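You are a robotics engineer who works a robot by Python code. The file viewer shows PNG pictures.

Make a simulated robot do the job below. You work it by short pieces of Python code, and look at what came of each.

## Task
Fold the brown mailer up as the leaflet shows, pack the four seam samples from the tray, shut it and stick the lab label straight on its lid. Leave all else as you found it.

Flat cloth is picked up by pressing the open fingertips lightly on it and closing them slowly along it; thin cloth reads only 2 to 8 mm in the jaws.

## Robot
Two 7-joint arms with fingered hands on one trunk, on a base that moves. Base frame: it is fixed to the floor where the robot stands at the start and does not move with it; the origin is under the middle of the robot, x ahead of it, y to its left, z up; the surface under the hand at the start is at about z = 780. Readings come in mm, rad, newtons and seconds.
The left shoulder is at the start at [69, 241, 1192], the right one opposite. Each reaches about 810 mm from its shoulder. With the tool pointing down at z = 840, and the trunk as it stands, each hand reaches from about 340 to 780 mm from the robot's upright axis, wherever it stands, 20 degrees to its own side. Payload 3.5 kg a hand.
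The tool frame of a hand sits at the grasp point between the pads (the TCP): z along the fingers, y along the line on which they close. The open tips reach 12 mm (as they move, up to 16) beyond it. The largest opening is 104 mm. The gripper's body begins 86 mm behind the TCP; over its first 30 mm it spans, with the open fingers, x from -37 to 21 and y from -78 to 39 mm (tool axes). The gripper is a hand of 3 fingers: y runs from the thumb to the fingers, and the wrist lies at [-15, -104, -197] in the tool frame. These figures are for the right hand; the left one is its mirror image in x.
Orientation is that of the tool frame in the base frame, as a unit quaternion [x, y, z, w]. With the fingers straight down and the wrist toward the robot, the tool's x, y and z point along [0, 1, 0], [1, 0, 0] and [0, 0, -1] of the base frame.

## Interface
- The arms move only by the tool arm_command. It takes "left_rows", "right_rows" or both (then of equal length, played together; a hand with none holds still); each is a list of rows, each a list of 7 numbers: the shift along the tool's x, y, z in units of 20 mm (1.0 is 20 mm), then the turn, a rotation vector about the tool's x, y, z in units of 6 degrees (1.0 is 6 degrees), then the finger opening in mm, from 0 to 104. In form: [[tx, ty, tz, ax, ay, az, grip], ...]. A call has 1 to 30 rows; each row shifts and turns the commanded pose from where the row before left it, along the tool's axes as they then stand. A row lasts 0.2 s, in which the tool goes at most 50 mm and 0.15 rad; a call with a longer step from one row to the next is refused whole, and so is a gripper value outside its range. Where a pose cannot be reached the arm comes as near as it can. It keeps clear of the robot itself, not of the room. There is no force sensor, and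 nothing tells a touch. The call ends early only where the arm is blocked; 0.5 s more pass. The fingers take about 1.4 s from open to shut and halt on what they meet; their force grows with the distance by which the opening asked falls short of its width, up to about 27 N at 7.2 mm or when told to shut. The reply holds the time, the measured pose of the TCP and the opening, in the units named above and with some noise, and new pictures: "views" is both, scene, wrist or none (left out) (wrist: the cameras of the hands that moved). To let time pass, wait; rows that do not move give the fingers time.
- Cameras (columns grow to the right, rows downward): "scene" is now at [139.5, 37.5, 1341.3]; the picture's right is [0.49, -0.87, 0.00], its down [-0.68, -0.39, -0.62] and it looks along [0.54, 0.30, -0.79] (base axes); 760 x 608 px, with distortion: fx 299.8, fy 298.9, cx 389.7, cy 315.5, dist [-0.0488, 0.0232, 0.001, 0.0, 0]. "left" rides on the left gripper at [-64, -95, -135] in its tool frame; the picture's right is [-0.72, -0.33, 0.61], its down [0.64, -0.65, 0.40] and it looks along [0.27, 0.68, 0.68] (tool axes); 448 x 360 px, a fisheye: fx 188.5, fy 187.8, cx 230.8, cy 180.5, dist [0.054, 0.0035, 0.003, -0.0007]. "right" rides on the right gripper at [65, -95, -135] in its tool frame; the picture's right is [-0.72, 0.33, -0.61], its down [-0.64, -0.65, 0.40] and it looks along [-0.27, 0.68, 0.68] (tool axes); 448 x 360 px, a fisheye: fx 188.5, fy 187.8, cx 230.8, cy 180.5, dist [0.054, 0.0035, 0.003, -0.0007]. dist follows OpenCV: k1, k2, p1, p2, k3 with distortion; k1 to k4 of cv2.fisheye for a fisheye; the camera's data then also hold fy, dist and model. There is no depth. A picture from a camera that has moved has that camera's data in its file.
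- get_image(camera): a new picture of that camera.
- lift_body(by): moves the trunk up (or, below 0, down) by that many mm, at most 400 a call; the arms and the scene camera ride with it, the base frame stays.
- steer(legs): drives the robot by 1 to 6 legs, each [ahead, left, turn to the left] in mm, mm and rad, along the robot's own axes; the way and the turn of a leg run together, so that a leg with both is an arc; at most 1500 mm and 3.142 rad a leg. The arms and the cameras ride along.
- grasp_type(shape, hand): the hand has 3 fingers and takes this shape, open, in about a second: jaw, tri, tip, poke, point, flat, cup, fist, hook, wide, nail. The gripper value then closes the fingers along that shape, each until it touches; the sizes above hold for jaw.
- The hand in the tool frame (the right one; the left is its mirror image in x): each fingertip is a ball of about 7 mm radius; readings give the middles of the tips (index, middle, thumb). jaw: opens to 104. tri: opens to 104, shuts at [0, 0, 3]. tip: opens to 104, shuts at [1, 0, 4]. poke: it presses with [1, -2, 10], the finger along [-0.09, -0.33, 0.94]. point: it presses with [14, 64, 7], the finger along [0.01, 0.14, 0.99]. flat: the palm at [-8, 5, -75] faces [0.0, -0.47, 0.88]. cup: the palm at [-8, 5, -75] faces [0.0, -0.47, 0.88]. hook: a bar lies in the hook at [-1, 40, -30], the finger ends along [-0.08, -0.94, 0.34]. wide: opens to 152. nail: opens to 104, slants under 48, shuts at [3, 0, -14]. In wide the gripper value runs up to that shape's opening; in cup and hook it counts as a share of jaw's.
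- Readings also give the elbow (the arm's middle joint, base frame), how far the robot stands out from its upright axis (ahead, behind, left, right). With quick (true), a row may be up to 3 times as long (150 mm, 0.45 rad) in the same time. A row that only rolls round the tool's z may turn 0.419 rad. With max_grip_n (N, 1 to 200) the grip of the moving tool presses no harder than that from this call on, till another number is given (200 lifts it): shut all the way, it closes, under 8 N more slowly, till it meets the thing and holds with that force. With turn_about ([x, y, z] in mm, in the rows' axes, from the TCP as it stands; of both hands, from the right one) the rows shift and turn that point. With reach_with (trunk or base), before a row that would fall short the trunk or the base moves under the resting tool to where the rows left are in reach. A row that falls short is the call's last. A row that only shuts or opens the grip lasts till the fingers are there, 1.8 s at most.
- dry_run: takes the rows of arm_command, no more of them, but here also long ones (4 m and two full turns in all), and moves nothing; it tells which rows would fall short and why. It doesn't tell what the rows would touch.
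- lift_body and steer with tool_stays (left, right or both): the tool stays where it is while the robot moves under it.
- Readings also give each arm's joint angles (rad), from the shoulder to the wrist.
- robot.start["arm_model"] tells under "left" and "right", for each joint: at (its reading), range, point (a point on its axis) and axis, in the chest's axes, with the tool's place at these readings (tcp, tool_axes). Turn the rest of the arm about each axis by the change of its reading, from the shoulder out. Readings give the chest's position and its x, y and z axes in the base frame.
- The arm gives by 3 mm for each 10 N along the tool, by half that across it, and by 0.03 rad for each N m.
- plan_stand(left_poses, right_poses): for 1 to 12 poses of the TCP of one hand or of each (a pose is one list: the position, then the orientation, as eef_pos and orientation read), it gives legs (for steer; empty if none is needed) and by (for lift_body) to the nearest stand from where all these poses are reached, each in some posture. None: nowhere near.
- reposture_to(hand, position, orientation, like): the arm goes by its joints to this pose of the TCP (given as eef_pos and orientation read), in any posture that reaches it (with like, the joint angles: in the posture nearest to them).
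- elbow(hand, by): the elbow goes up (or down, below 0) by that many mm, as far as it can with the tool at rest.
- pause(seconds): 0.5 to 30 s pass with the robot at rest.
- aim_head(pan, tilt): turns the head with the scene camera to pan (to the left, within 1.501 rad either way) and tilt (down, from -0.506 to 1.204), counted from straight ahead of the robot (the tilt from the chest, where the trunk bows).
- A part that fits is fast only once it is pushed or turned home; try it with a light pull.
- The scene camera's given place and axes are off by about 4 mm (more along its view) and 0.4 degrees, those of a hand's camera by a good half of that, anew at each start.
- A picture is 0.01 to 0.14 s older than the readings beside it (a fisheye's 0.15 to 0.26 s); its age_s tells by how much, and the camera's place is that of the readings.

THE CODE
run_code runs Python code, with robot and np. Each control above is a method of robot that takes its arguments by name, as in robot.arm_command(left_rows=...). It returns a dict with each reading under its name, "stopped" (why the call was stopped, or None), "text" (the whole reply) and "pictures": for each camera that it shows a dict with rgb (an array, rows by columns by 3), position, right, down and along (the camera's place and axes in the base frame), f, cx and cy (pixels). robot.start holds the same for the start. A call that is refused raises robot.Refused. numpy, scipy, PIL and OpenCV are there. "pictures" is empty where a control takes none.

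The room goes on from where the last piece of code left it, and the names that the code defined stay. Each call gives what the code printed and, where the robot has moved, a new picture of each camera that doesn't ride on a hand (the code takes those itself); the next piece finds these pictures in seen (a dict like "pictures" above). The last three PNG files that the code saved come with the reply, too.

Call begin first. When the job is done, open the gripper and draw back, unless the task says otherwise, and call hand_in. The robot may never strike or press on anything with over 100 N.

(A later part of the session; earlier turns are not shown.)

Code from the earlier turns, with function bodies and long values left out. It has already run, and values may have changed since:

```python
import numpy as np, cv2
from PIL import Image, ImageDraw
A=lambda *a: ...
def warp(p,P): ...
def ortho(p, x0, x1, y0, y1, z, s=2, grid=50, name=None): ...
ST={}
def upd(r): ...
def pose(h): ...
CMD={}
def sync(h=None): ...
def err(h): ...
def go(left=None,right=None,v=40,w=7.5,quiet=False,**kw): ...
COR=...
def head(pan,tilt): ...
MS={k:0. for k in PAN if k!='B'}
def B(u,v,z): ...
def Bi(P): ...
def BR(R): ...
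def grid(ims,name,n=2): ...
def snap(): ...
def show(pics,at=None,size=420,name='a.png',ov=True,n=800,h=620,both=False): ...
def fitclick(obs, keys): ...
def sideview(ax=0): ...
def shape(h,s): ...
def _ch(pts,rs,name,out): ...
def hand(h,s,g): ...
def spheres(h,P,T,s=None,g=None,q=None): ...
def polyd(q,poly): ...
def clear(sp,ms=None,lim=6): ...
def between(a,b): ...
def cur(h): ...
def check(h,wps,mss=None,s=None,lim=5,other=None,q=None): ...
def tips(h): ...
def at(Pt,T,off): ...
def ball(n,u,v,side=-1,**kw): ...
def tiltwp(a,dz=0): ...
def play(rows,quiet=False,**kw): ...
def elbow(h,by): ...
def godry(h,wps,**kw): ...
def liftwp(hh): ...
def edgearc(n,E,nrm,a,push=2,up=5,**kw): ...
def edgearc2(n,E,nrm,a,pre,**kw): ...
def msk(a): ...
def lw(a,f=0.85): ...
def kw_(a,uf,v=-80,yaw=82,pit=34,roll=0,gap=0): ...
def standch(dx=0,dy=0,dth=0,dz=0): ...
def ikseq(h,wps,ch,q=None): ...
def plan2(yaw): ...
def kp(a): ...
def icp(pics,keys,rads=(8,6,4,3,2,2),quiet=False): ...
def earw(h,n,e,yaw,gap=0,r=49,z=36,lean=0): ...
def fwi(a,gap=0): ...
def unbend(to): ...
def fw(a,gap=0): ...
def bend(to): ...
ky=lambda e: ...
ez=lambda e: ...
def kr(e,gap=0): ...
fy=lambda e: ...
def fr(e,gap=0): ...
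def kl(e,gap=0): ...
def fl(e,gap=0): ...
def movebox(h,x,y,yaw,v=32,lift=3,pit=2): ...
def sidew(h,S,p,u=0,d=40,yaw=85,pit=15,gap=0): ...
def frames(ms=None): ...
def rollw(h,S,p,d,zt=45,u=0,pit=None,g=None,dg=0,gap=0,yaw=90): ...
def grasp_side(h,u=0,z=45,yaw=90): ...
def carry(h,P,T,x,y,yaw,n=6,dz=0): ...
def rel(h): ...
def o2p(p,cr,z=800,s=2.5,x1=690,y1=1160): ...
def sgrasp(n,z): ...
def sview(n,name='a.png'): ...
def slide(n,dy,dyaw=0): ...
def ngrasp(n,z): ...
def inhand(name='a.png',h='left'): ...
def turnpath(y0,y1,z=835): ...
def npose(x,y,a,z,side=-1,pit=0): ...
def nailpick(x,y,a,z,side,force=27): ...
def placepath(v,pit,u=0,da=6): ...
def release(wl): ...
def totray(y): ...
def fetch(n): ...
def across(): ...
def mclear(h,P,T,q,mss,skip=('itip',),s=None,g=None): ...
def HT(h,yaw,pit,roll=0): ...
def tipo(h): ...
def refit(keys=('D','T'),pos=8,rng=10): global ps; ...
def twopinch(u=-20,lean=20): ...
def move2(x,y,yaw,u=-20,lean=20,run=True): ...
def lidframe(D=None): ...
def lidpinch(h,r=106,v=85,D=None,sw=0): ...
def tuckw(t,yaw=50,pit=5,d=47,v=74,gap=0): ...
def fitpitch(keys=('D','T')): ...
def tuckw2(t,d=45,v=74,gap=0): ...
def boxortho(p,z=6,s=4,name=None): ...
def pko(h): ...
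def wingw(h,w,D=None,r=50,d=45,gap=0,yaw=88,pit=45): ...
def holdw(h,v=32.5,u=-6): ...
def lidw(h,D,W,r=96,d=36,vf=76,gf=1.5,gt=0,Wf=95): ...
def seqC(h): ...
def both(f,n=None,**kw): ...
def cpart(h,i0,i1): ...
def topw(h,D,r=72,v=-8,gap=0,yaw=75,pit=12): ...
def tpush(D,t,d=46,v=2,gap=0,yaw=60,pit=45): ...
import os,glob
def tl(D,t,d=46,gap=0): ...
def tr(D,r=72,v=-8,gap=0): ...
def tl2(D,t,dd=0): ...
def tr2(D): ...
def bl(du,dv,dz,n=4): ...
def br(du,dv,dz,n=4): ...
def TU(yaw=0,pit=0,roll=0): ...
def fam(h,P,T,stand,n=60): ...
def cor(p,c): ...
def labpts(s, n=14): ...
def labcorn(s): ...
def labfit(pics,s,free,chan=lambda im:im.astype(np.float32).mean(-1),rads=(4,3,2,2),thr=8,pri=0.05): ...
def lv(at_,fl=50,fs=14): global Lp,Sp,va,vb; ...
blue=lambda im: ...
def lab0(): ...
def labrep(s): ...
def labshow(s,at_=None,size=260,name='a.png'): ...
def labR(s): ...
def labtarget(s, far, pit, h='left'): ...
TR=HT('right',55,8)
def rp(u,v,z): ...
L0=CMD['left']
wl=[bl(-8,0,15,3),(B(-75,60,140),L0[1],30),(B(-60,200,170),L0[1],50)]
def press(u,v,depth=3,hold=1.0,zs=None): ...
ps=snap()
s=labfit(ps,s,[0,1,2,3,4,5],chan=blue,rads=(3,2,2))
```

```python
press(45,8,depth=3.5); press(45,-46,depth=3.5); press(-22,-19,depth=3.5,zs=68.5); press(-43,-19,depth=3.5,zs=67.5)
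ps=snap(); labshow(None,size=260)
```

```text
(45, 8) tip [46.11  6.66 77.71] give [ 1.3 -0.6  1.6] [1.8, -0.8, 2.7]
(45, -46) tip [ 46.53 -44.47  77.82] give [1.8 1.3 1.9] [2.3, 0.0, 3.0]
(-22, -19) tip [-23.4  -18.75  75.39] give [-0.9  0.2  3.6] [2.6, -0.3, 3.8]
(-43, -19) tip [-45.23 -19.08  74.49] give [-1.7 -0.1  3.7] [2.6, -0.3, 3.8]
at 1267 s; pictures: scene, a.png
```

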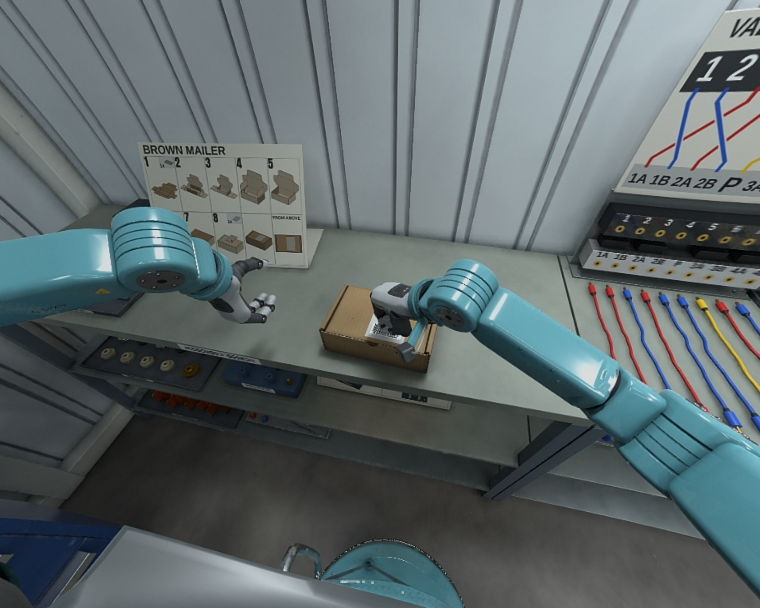

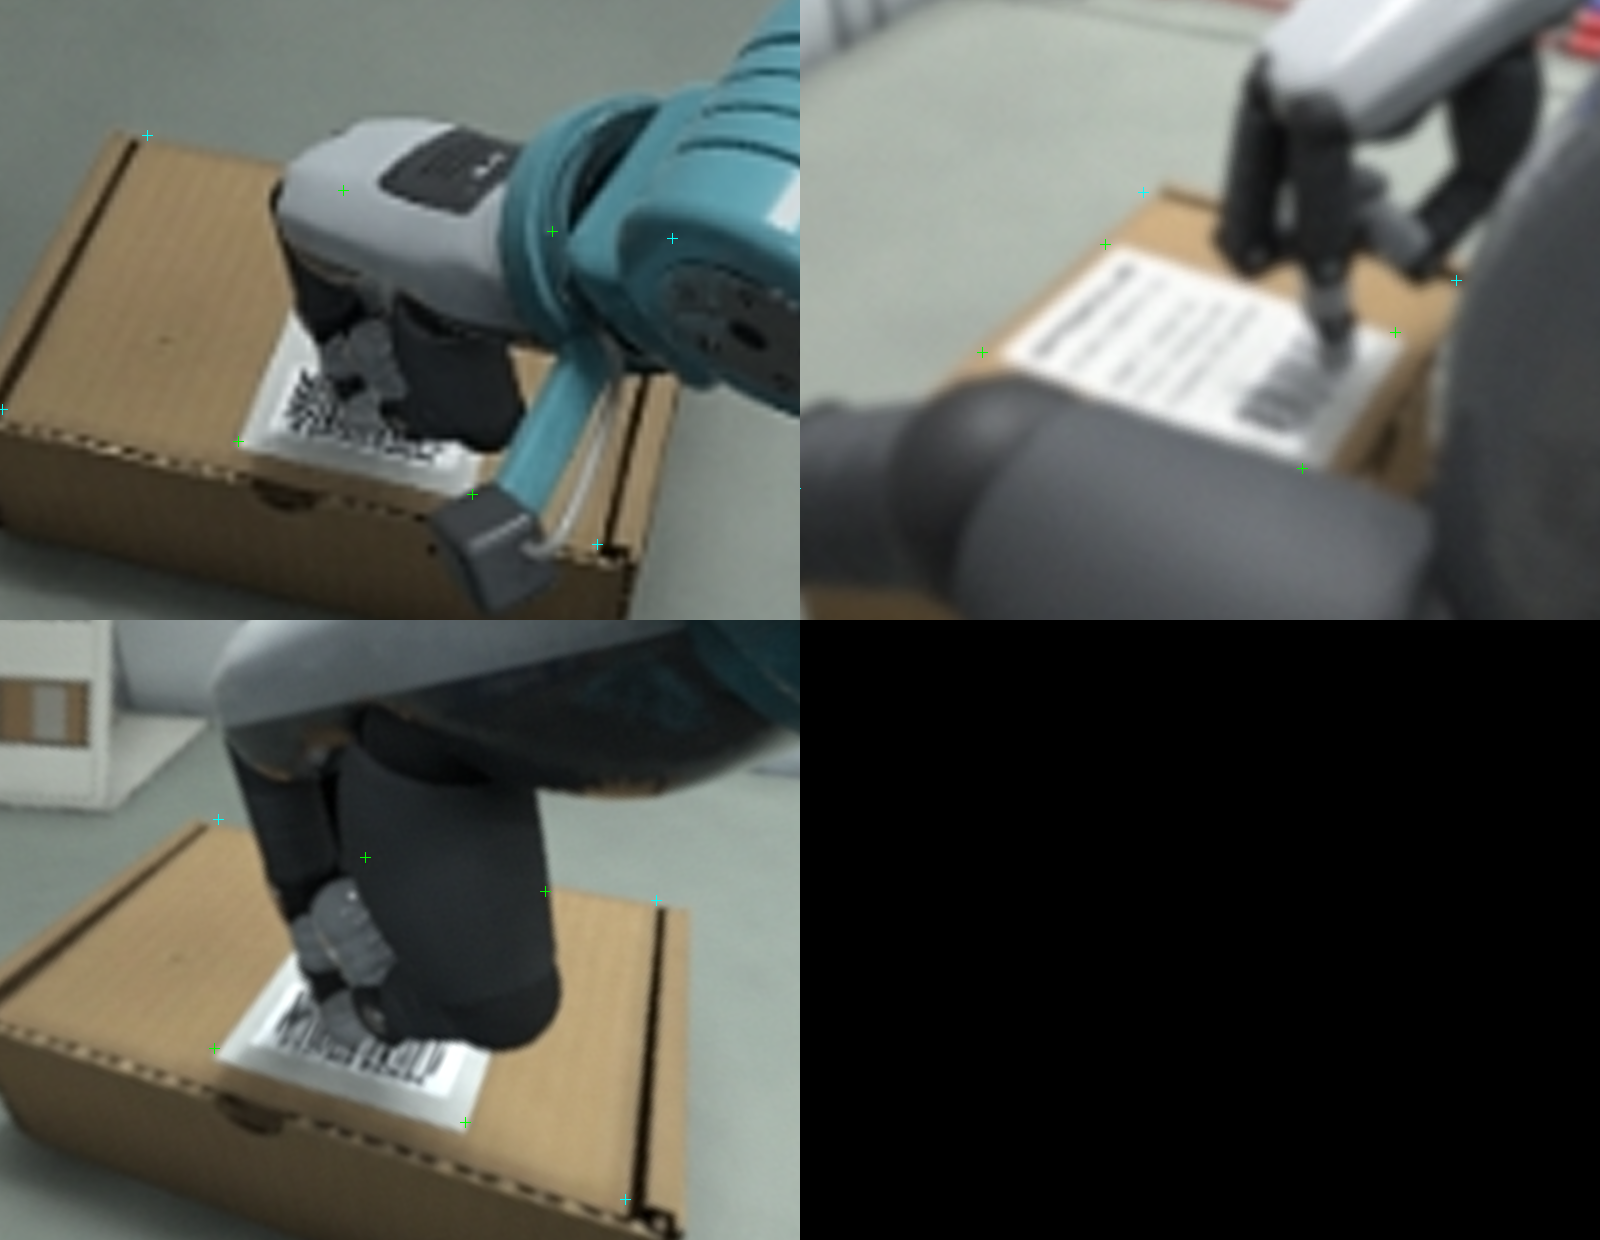

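```python
press(-43,8,depth=3.5,zs=67.3); press(-43,-46,depth=3.5,zs=67.3); press(1,-19,depth=4.5,zs=68.5,hold=2); press(30,-19,depth=4,zs=69.5)
go(right=[rp(10,-120,130)],v=20)
pA=snap(); ps=pA; s=labfit(ps,s,[0,1,2,3,4,5],chan=blue,rads=(3,2,2)); labrep(s); labshow(s,size=280)
```

```text
(-43, 8) tip [-44.14   7.15  74.12] give [-0.8  0.7  3.7] [1.5, -1.5, 3.8]
(-43, -46) tip [-43.79 -47.97  73.02] give [-0.5 -0.5  2.6] [1.5, -1.5, 3.8]
(1, -19) tip [ -2.   -21.01  75.91] give [-2.6 -2.1  4.4] [2.7, -0.1, 3.1]
(30, -19) tip [ 30.66 -16.51  77.02] give [1.4 2.1 4. ] [2.7, -0.1, 3.1]
right [  12.51 -119.49  131.4 ] err [ 1.17  1.98 -1.57] [-0.08  0.05  0.25] g 0.1
[556.42 202.16 850.14  -3.49  -1.92   0.15 114.    76.  ] [56, 54, 56] 0.23
corners [[58.8, 20.5, 72.2], [59.5, -55.5, 71.9], [-54.4, -56.5, 68.1], [-55.1, 19.5, 68.3]] yaw rel 0.52 pit -1.9 roll 0.2
at 1291 s; pictures: scene, a.png
```

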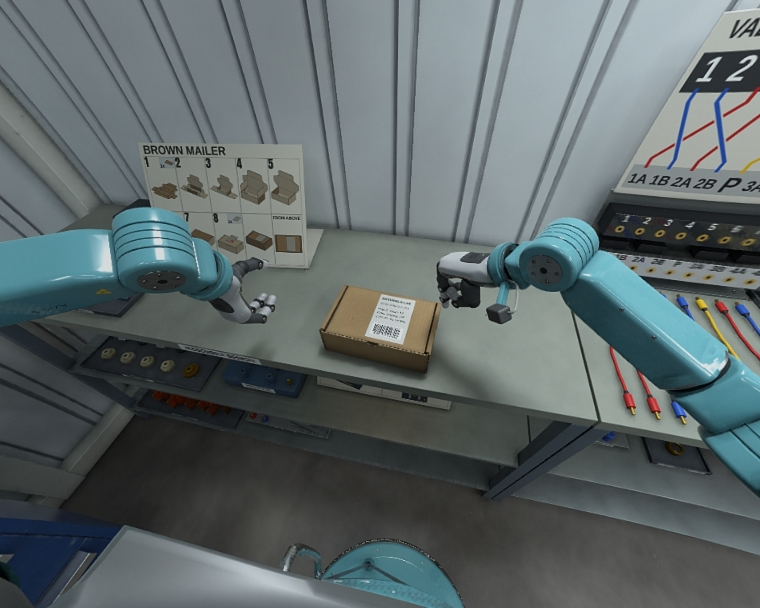

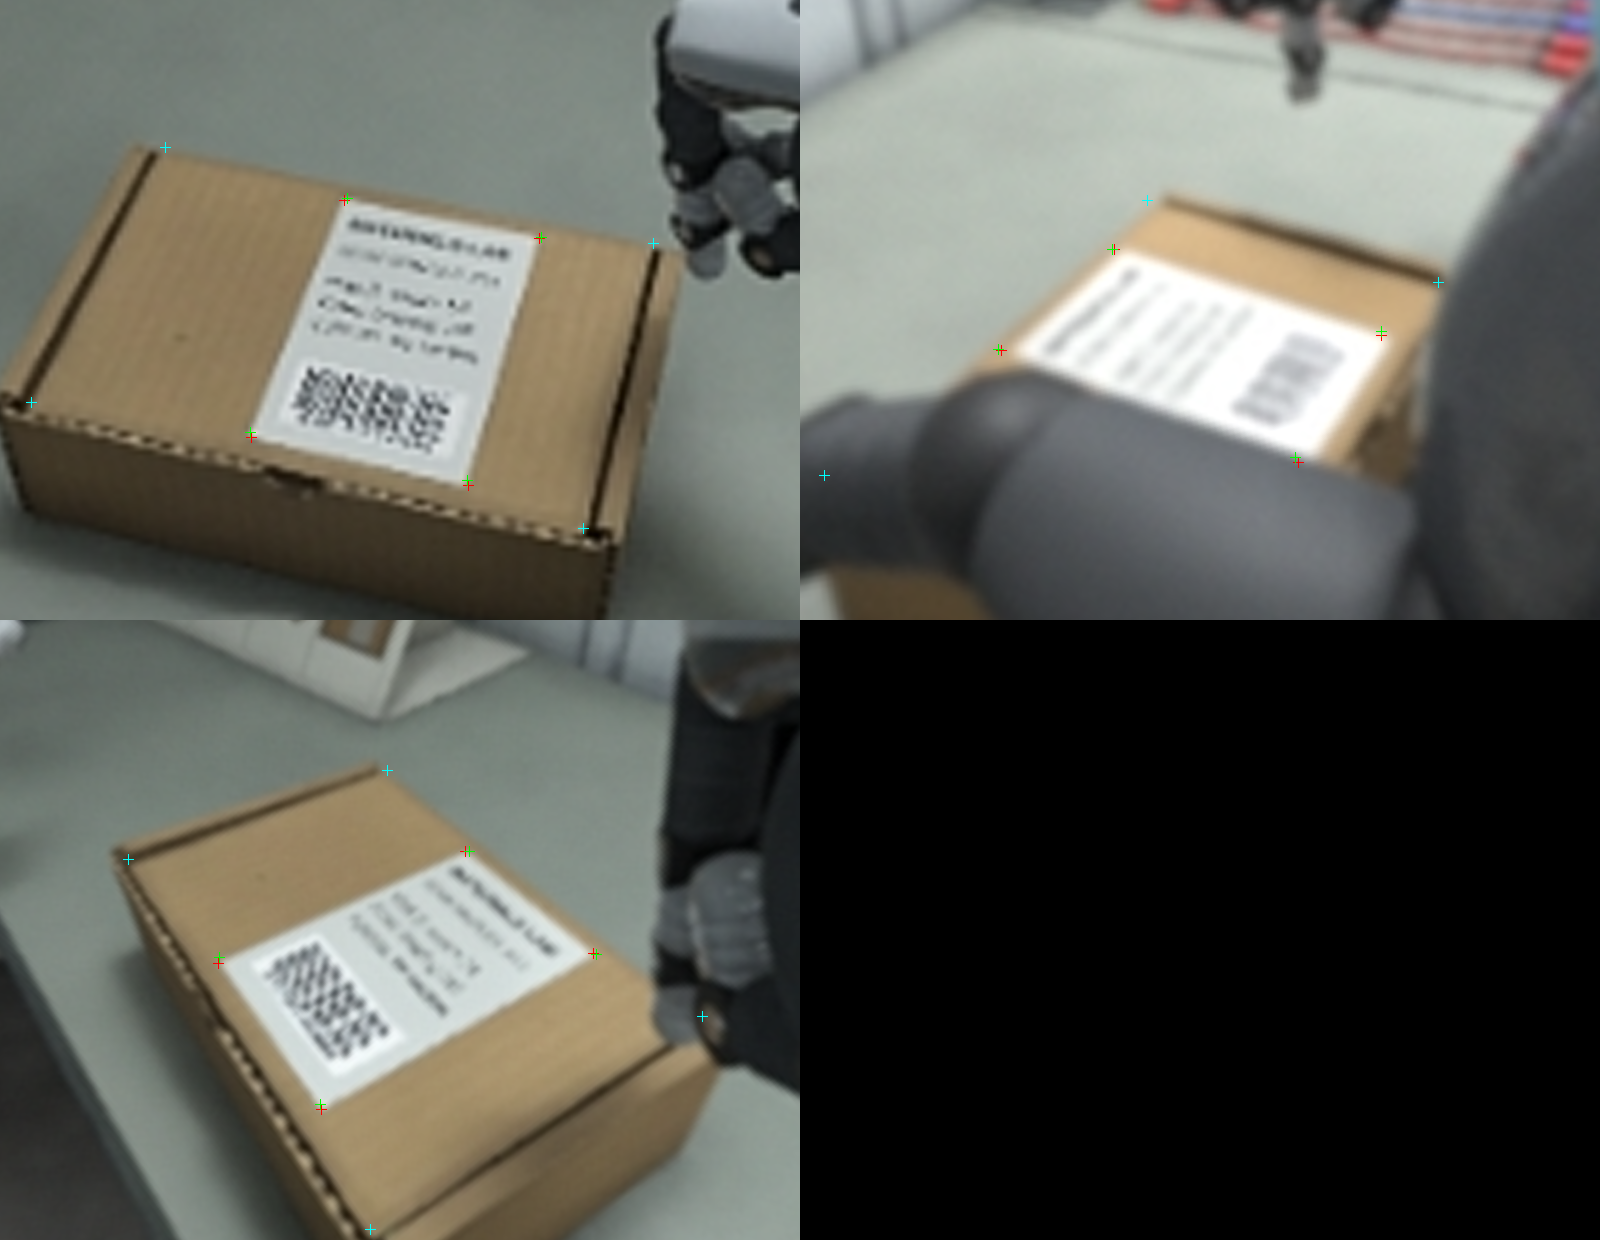

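```python
go(right=[rp(1,-24,110),rp(1,-24,86)],v=15,quiet=True); e=err('right')[0]
w=lambda v,z,n=3:(rp(1,v,z)[0]-e,TR,None,n)
go(right=[w(-24,78),w(-24,74.3)],v=4,quiet=True); print(Bi(tips('right')[0]),err('right')[0]-e,ST['right_fingertips'][0])
go(right=[w(-12,74.3,8)],v=4,quiet=True); print(Bi(tips('right')[0]),err('right')[0]-e,ST['right_fingertips'][0])
go(right=[w(-12,80),w(-12,90)],v=4,quiet=True); go(right=[rp(10,-120,130)],v=20)
pB=snap(); ps=pB; s2=labfit(ps,s,[0,1,2,3,4,5],chan=blue,rads=(4,3,2,2)); labrep(s2)
ims=[]
for p in (pA[0],pB[0]):
    boxortho(p,70,3,'t.png'); ims.append(np.array(Image.open('t.png')))
print(ims[0].shape)
def top(p,z=70,sc=3):
    U,V=np.meshgrid(90-np.arange(180*sc)/sc,130-np.arange(260*sc)/sc,indexing='ij')
    P=B(0,0,z)+U[...,None]*(BR(np.eye(3))[:,0])+V[...,None]*(BR(np.eye(3))[:,1]); return warp(p,P)
a,b=top(pA[0]),top(pB[0]); d=np.clip(128+2*(a.astype(int)-b.astype(int)),0,255).astype(np.uint8)
Image.fromarray(np.vstack([np.hstack([a,b]),np.hstack([d,top(pB[2])])])).save('a.png'); os.remove('t.png')
```

```text
[  1.9  -23.99  75.7 ] [1.43 1.58 1.43] [1.5, -1.6, 2.8]
[ 3.88 -9.13 77.41] [0.89 0.11 3.83] [2.0, 3.2, 4.2]
right [  10.16 -120.26  129.3 ] err [-1.23  1.38 -3.67] [-0.16 -0.17  0.24] g 0.1
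[555.78 200.73 849.01  -3.12  -1.22  -0.06 114.    76.  ] [54, 52, 56] 0.28
corners [[58.1, 19.4, 70.2], [59.2, -56.6, 70.3], [-54.7, -58.4, 67.8], [-55.9, 17.6, 67.8]] yaw rel 0.89 pit -1.2 roll -0.1
(480, 690, 3)
at 1301 s; pictures: scene, a.png
```

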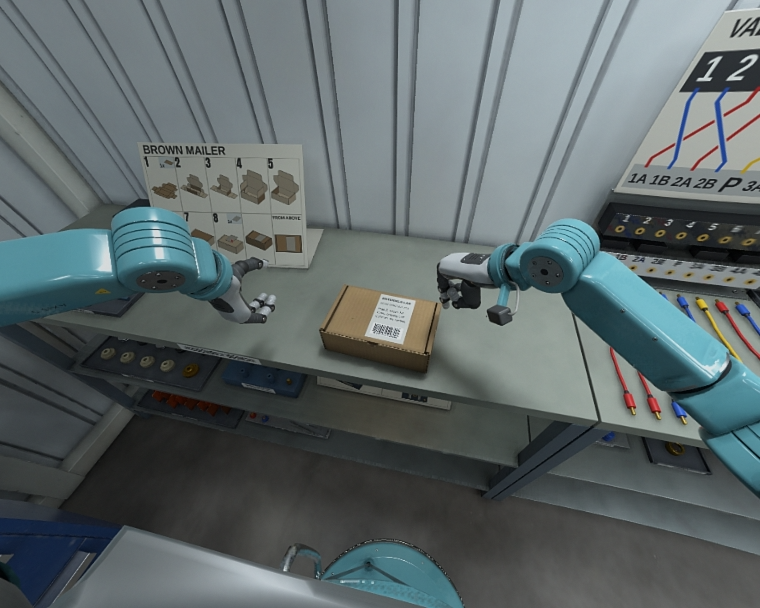

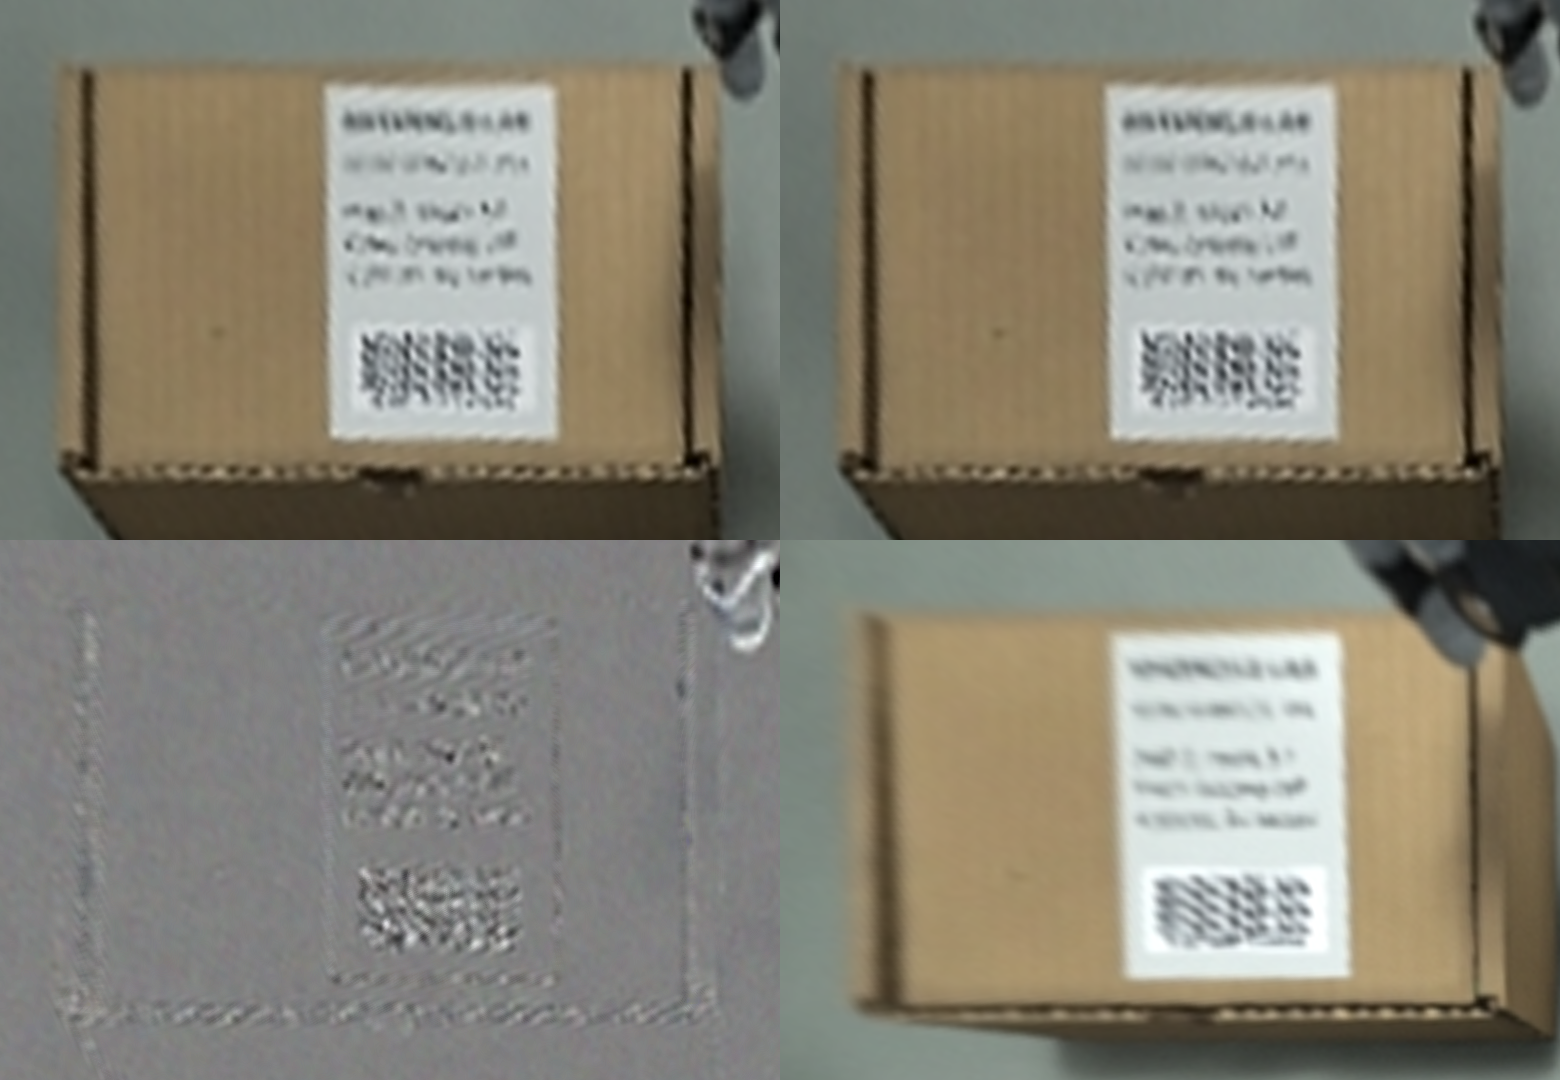

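```python
go(right=[rp(48,-46,105)],v=20,quiet=True)
zs=lambda u:68.5+0.036*u
for u,v in [(48,-47),(24,-47),(1,-47),(-22,-47),(-22,9),(1,9),(24,9),(48,9)]: press(u,v,depth=3.5,zs=zs(u),hold=0.8)
go(right=[rp(40,-20,115),rp(10,-140,150)],v=20)
pC=snap(); ps=pC
a,b=top(pA[0]),top(pC[0]); d=np.clip(128+2*(a.astype(int)-b.astype(int)),0,255).astype(np.uint8)
Image.fromarray(np.vstack([np.hstack([a,b]),np.hstack([d,top(pC[2])])])).save('a.png')
```

```text
(48, -47) tip [ 46.78 -46.01  78.93] give [-0.8  0.8  4.7] [2.5, 0.0, 3.1]
(24, -47) tip [ 23.6  -47.08  78.08] give [-0.4  0.4  4.1] [1.8, -0.3, 2.4]
(1, -47) tip [  1.85 -44.08  76.14] give [0.8 2.9 3.3] [1.9, 0.1, 2.8]
(-22, -47) tip [-21.69 -47.92  76.15] give [-0.  -0.8  3.2] [1.8, 0.2, 1.9]
(-22, 9) tip [-20.57   8.71  74.62] give [2.4 0.7 2.7] [2.2, -1.4, 2.7]
(1, 9) tip [ 1.09  9.91 75.48] give [0.2 0.4 2.6] [2.5, 0.4, 2.8]
(24, 9) tip [23.98 10.21 77.03] give [-0.   1.3  3. ] [2.0, 0.1, 2.4]
(48, 9) tip [48.08  9.04 78.52] give [0.  0.2 3.8] [2.0, 0.0, 2.6]
right [  11.21 -139.63  151.  ] err [-0.13  1.93 -1.97] [-0.16 -0.17  0.24] g 0.1
at 1344 s; pictures: scene, a.png
```

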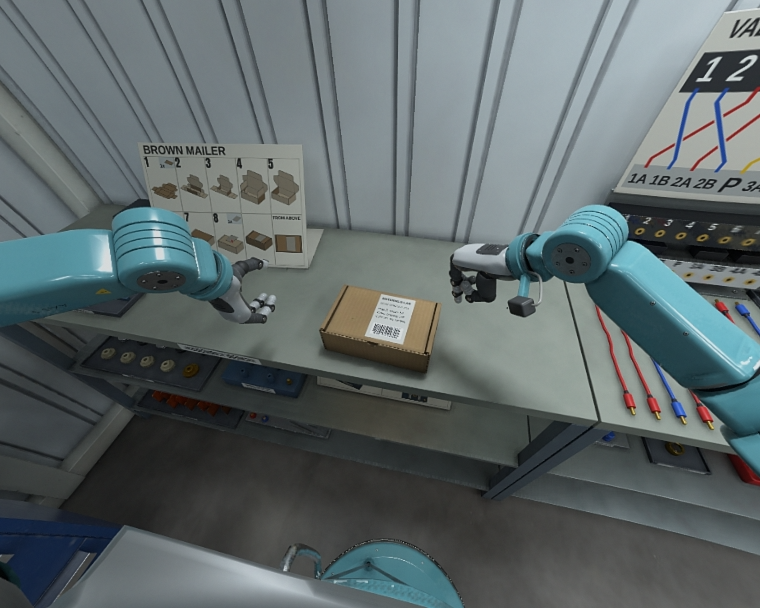

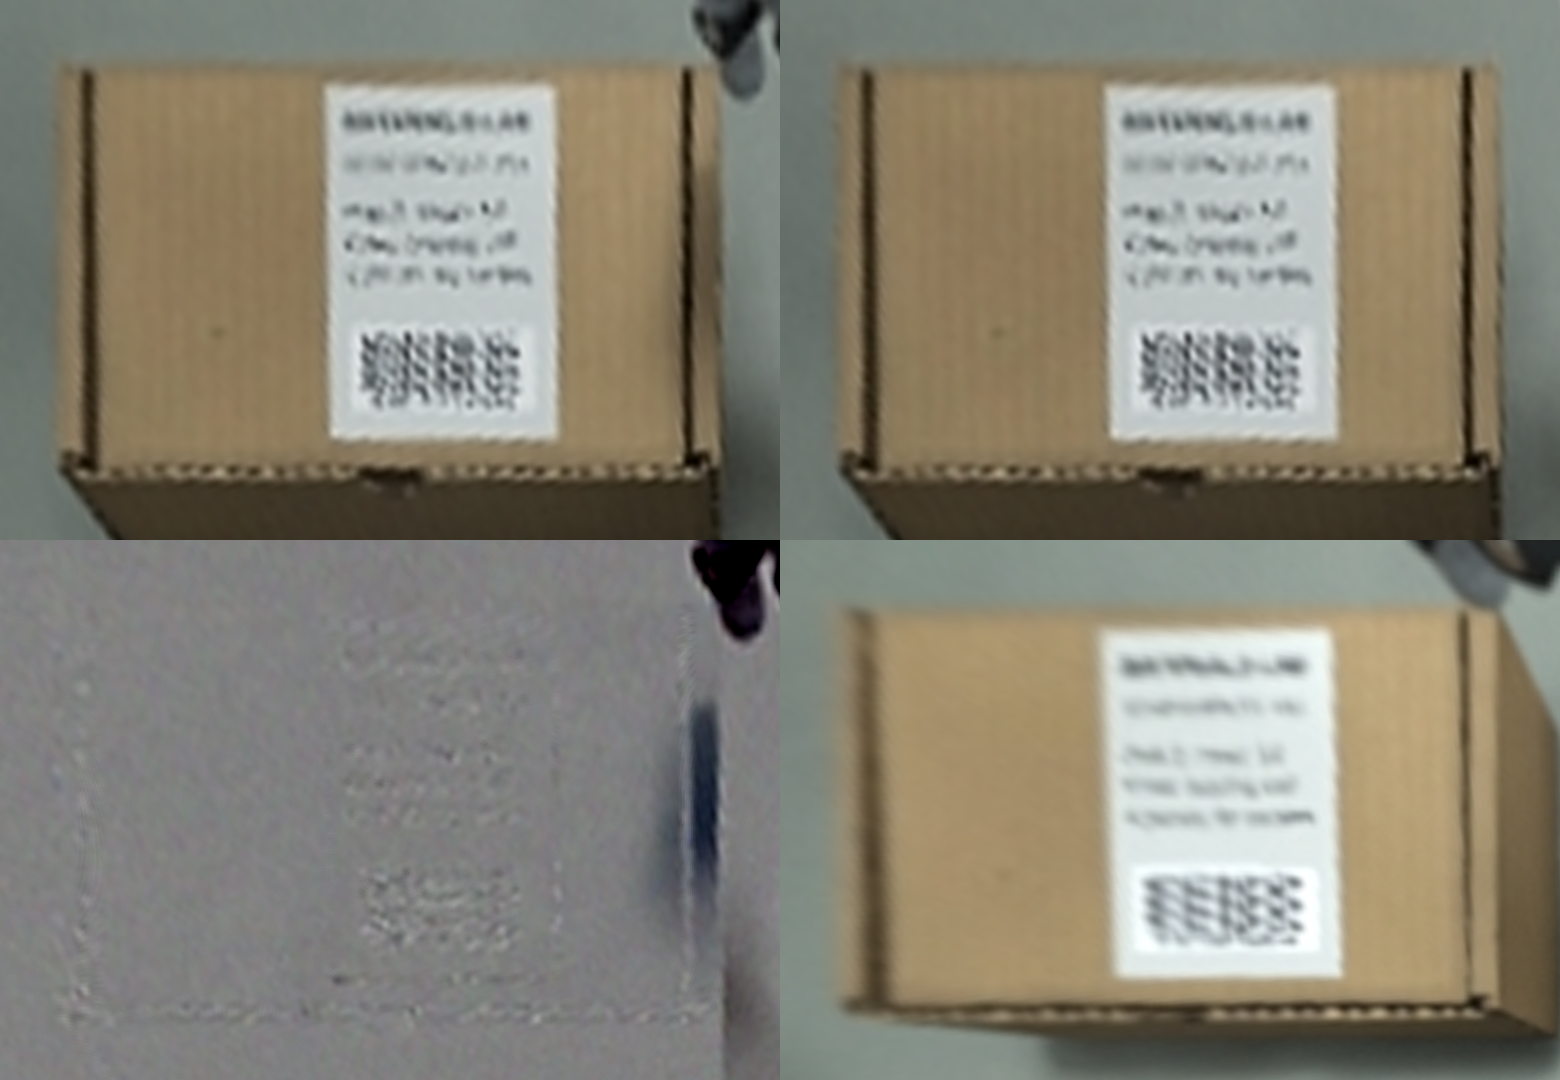

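```python
wr=[(B(-60,-260,240),HT('right',45,15))]
godry('right',wr,v=25); shape('right','jaw'); sync()
wl=[(A(540,520,1040),TU(5,15),104)]
check('left',wl,lim=60); godry('left',wl,v=25)
go(right=[(None,None,104,3)]); upd(robot.pause(seconds=5))
p0=cor(robot.start['pictures']['scene'],COR['scene']); 
pE=head(0.45,0.8); print(ST['left_grip_width'],ST['right_grip_width'],pose('left')[0],pose('right')[0])
a=ortho(p0,430,950,-150,1200,785,1.1,100); b=ortho(pE,430,950,-150,1200,785,1.1,100)
Image.fromarray(np.vstack([a,b])).save('a.png')
ps=snap(); show(ps,at=B(0,0,50),size=330,ov=False,name='b.png')
```

```text
right [ -61.29 -256.49  237.6 ] err [-1.04  3.59 -2.4 ] [-0.09 -0.23  0.25] g 0.1
right jaw 96.6 [[6.2, 58.6, 4.1], [-11.1, 51.1, 5.0], [0.4, -57.3, 1.7]]
0  {} (463.1, 'wrist', 'index')
left [-37.6  299.13 259.6 ] err [-1.1  1.3 -0.4] [-0.24  0.23 -0.17] g 97.5
right [ -61.1  -256.28  237.5 ] err [0. 0. 0.] [0. 0. 0.] g 102.8
103.6 102.8 [ 538.8  521.1 1039.4] [ 476.6  -31.1 1017.5]
at 1356 s; pictures: scene, a.png, b.png
```

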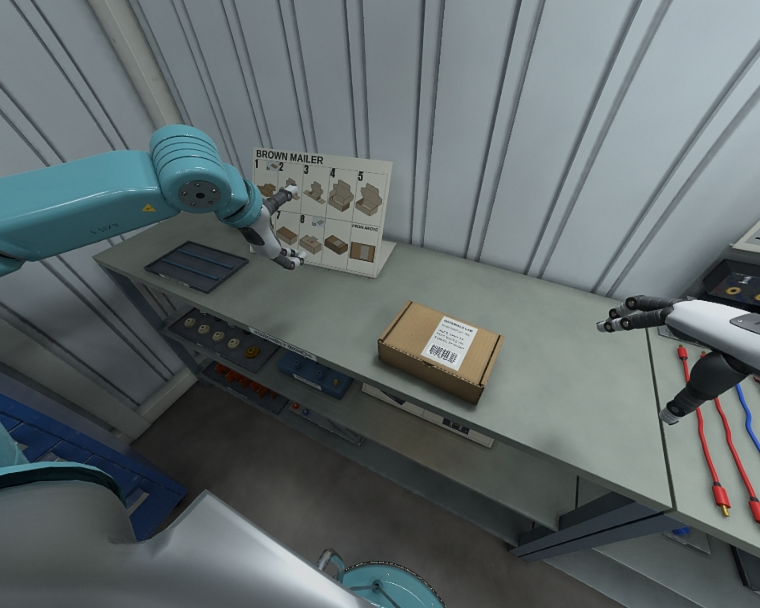

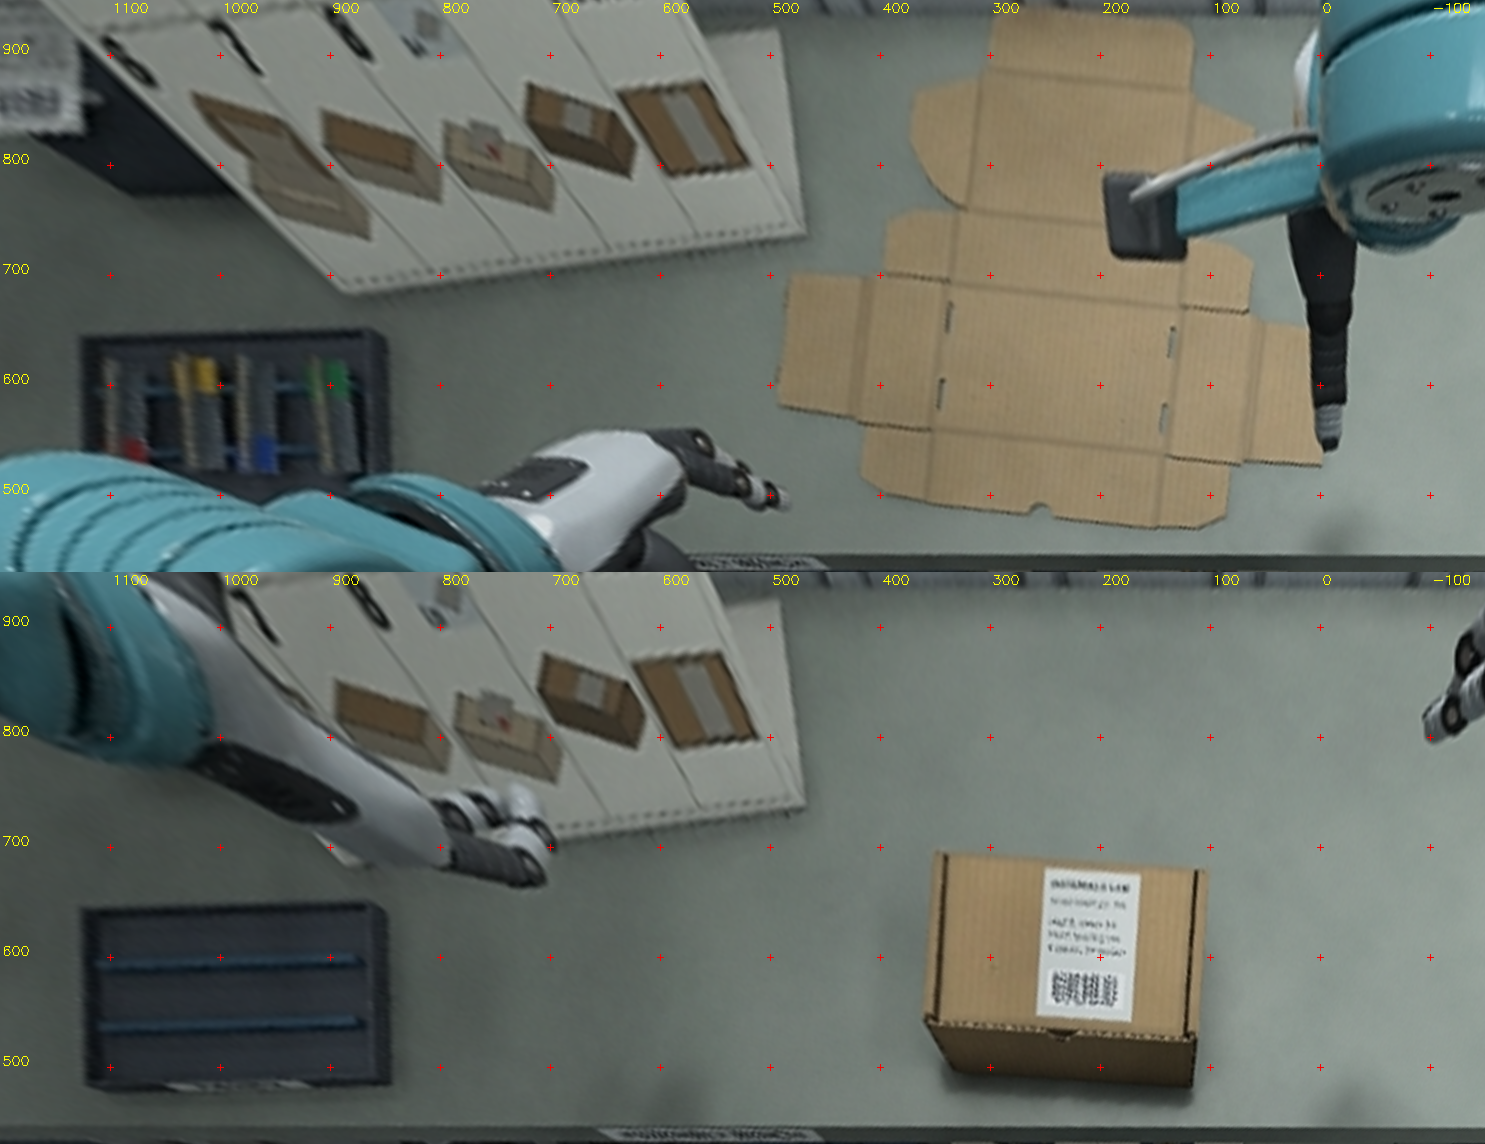

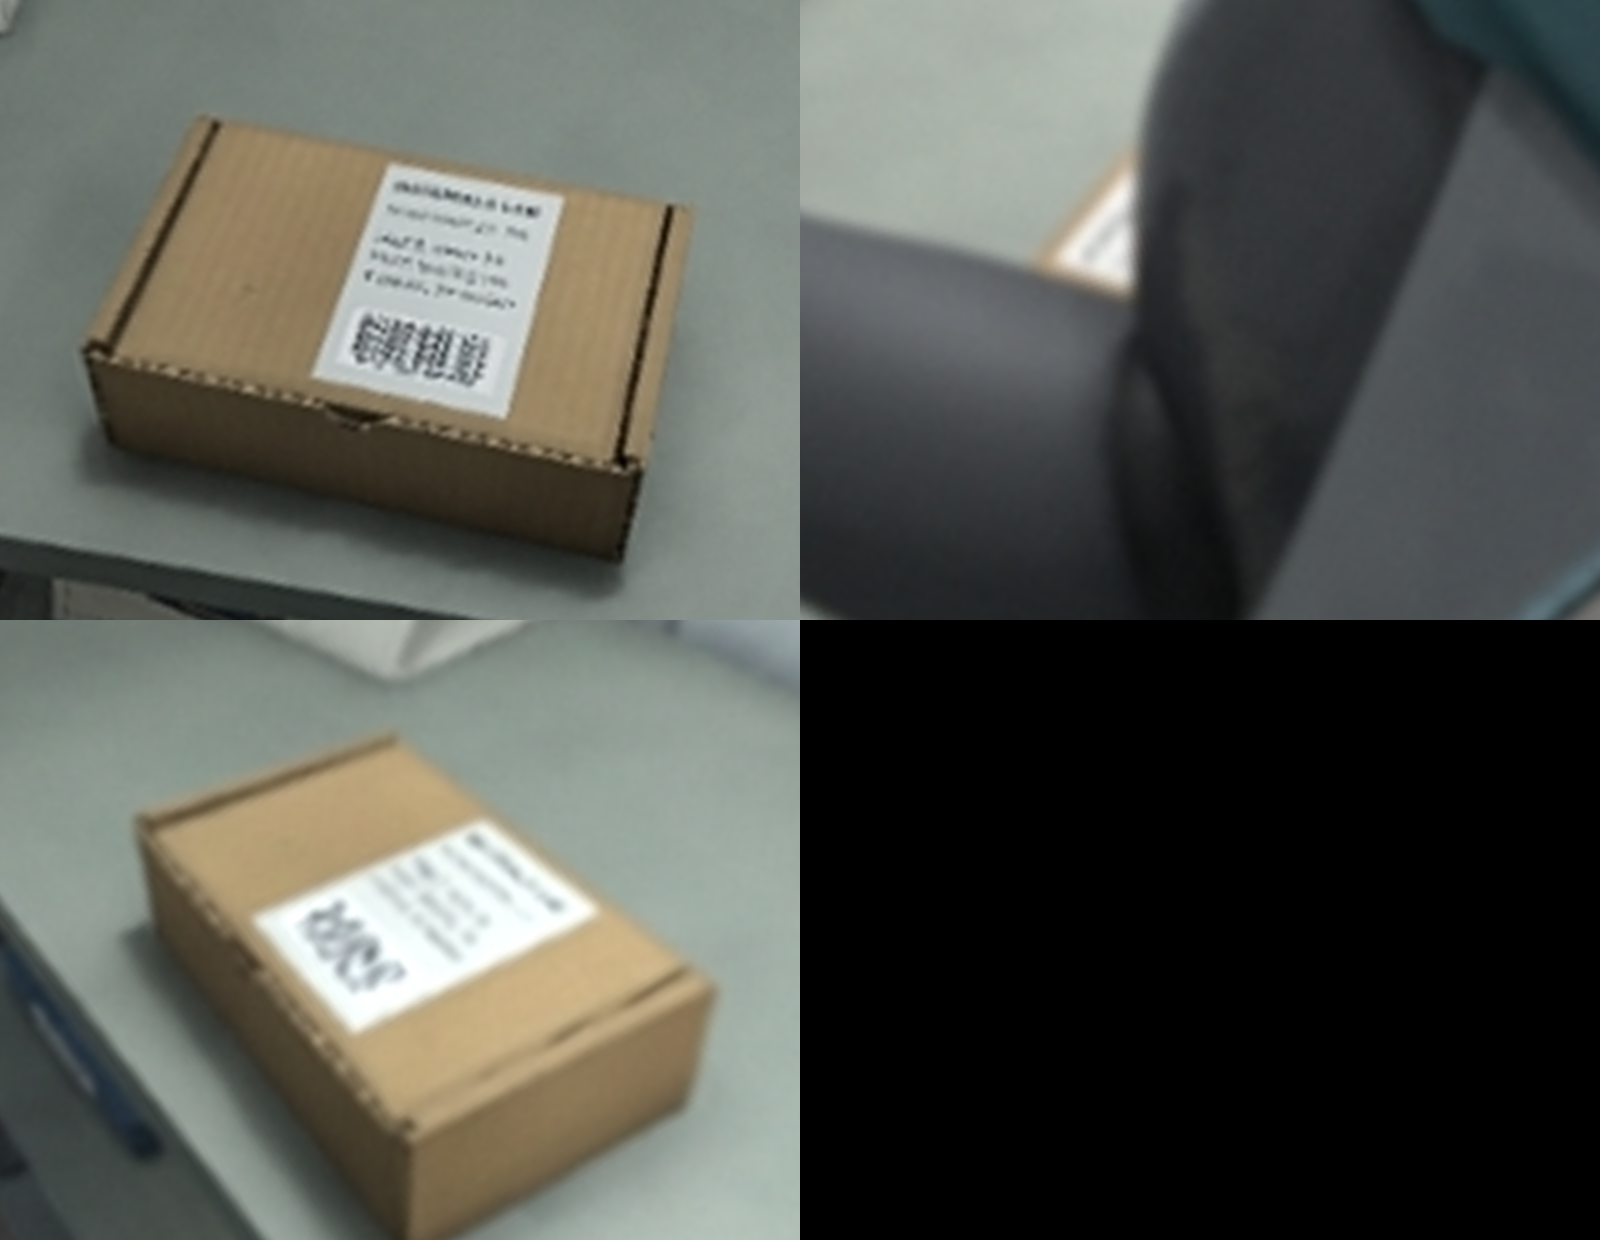

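Request:
hand_in()

```text
Handed in.
```

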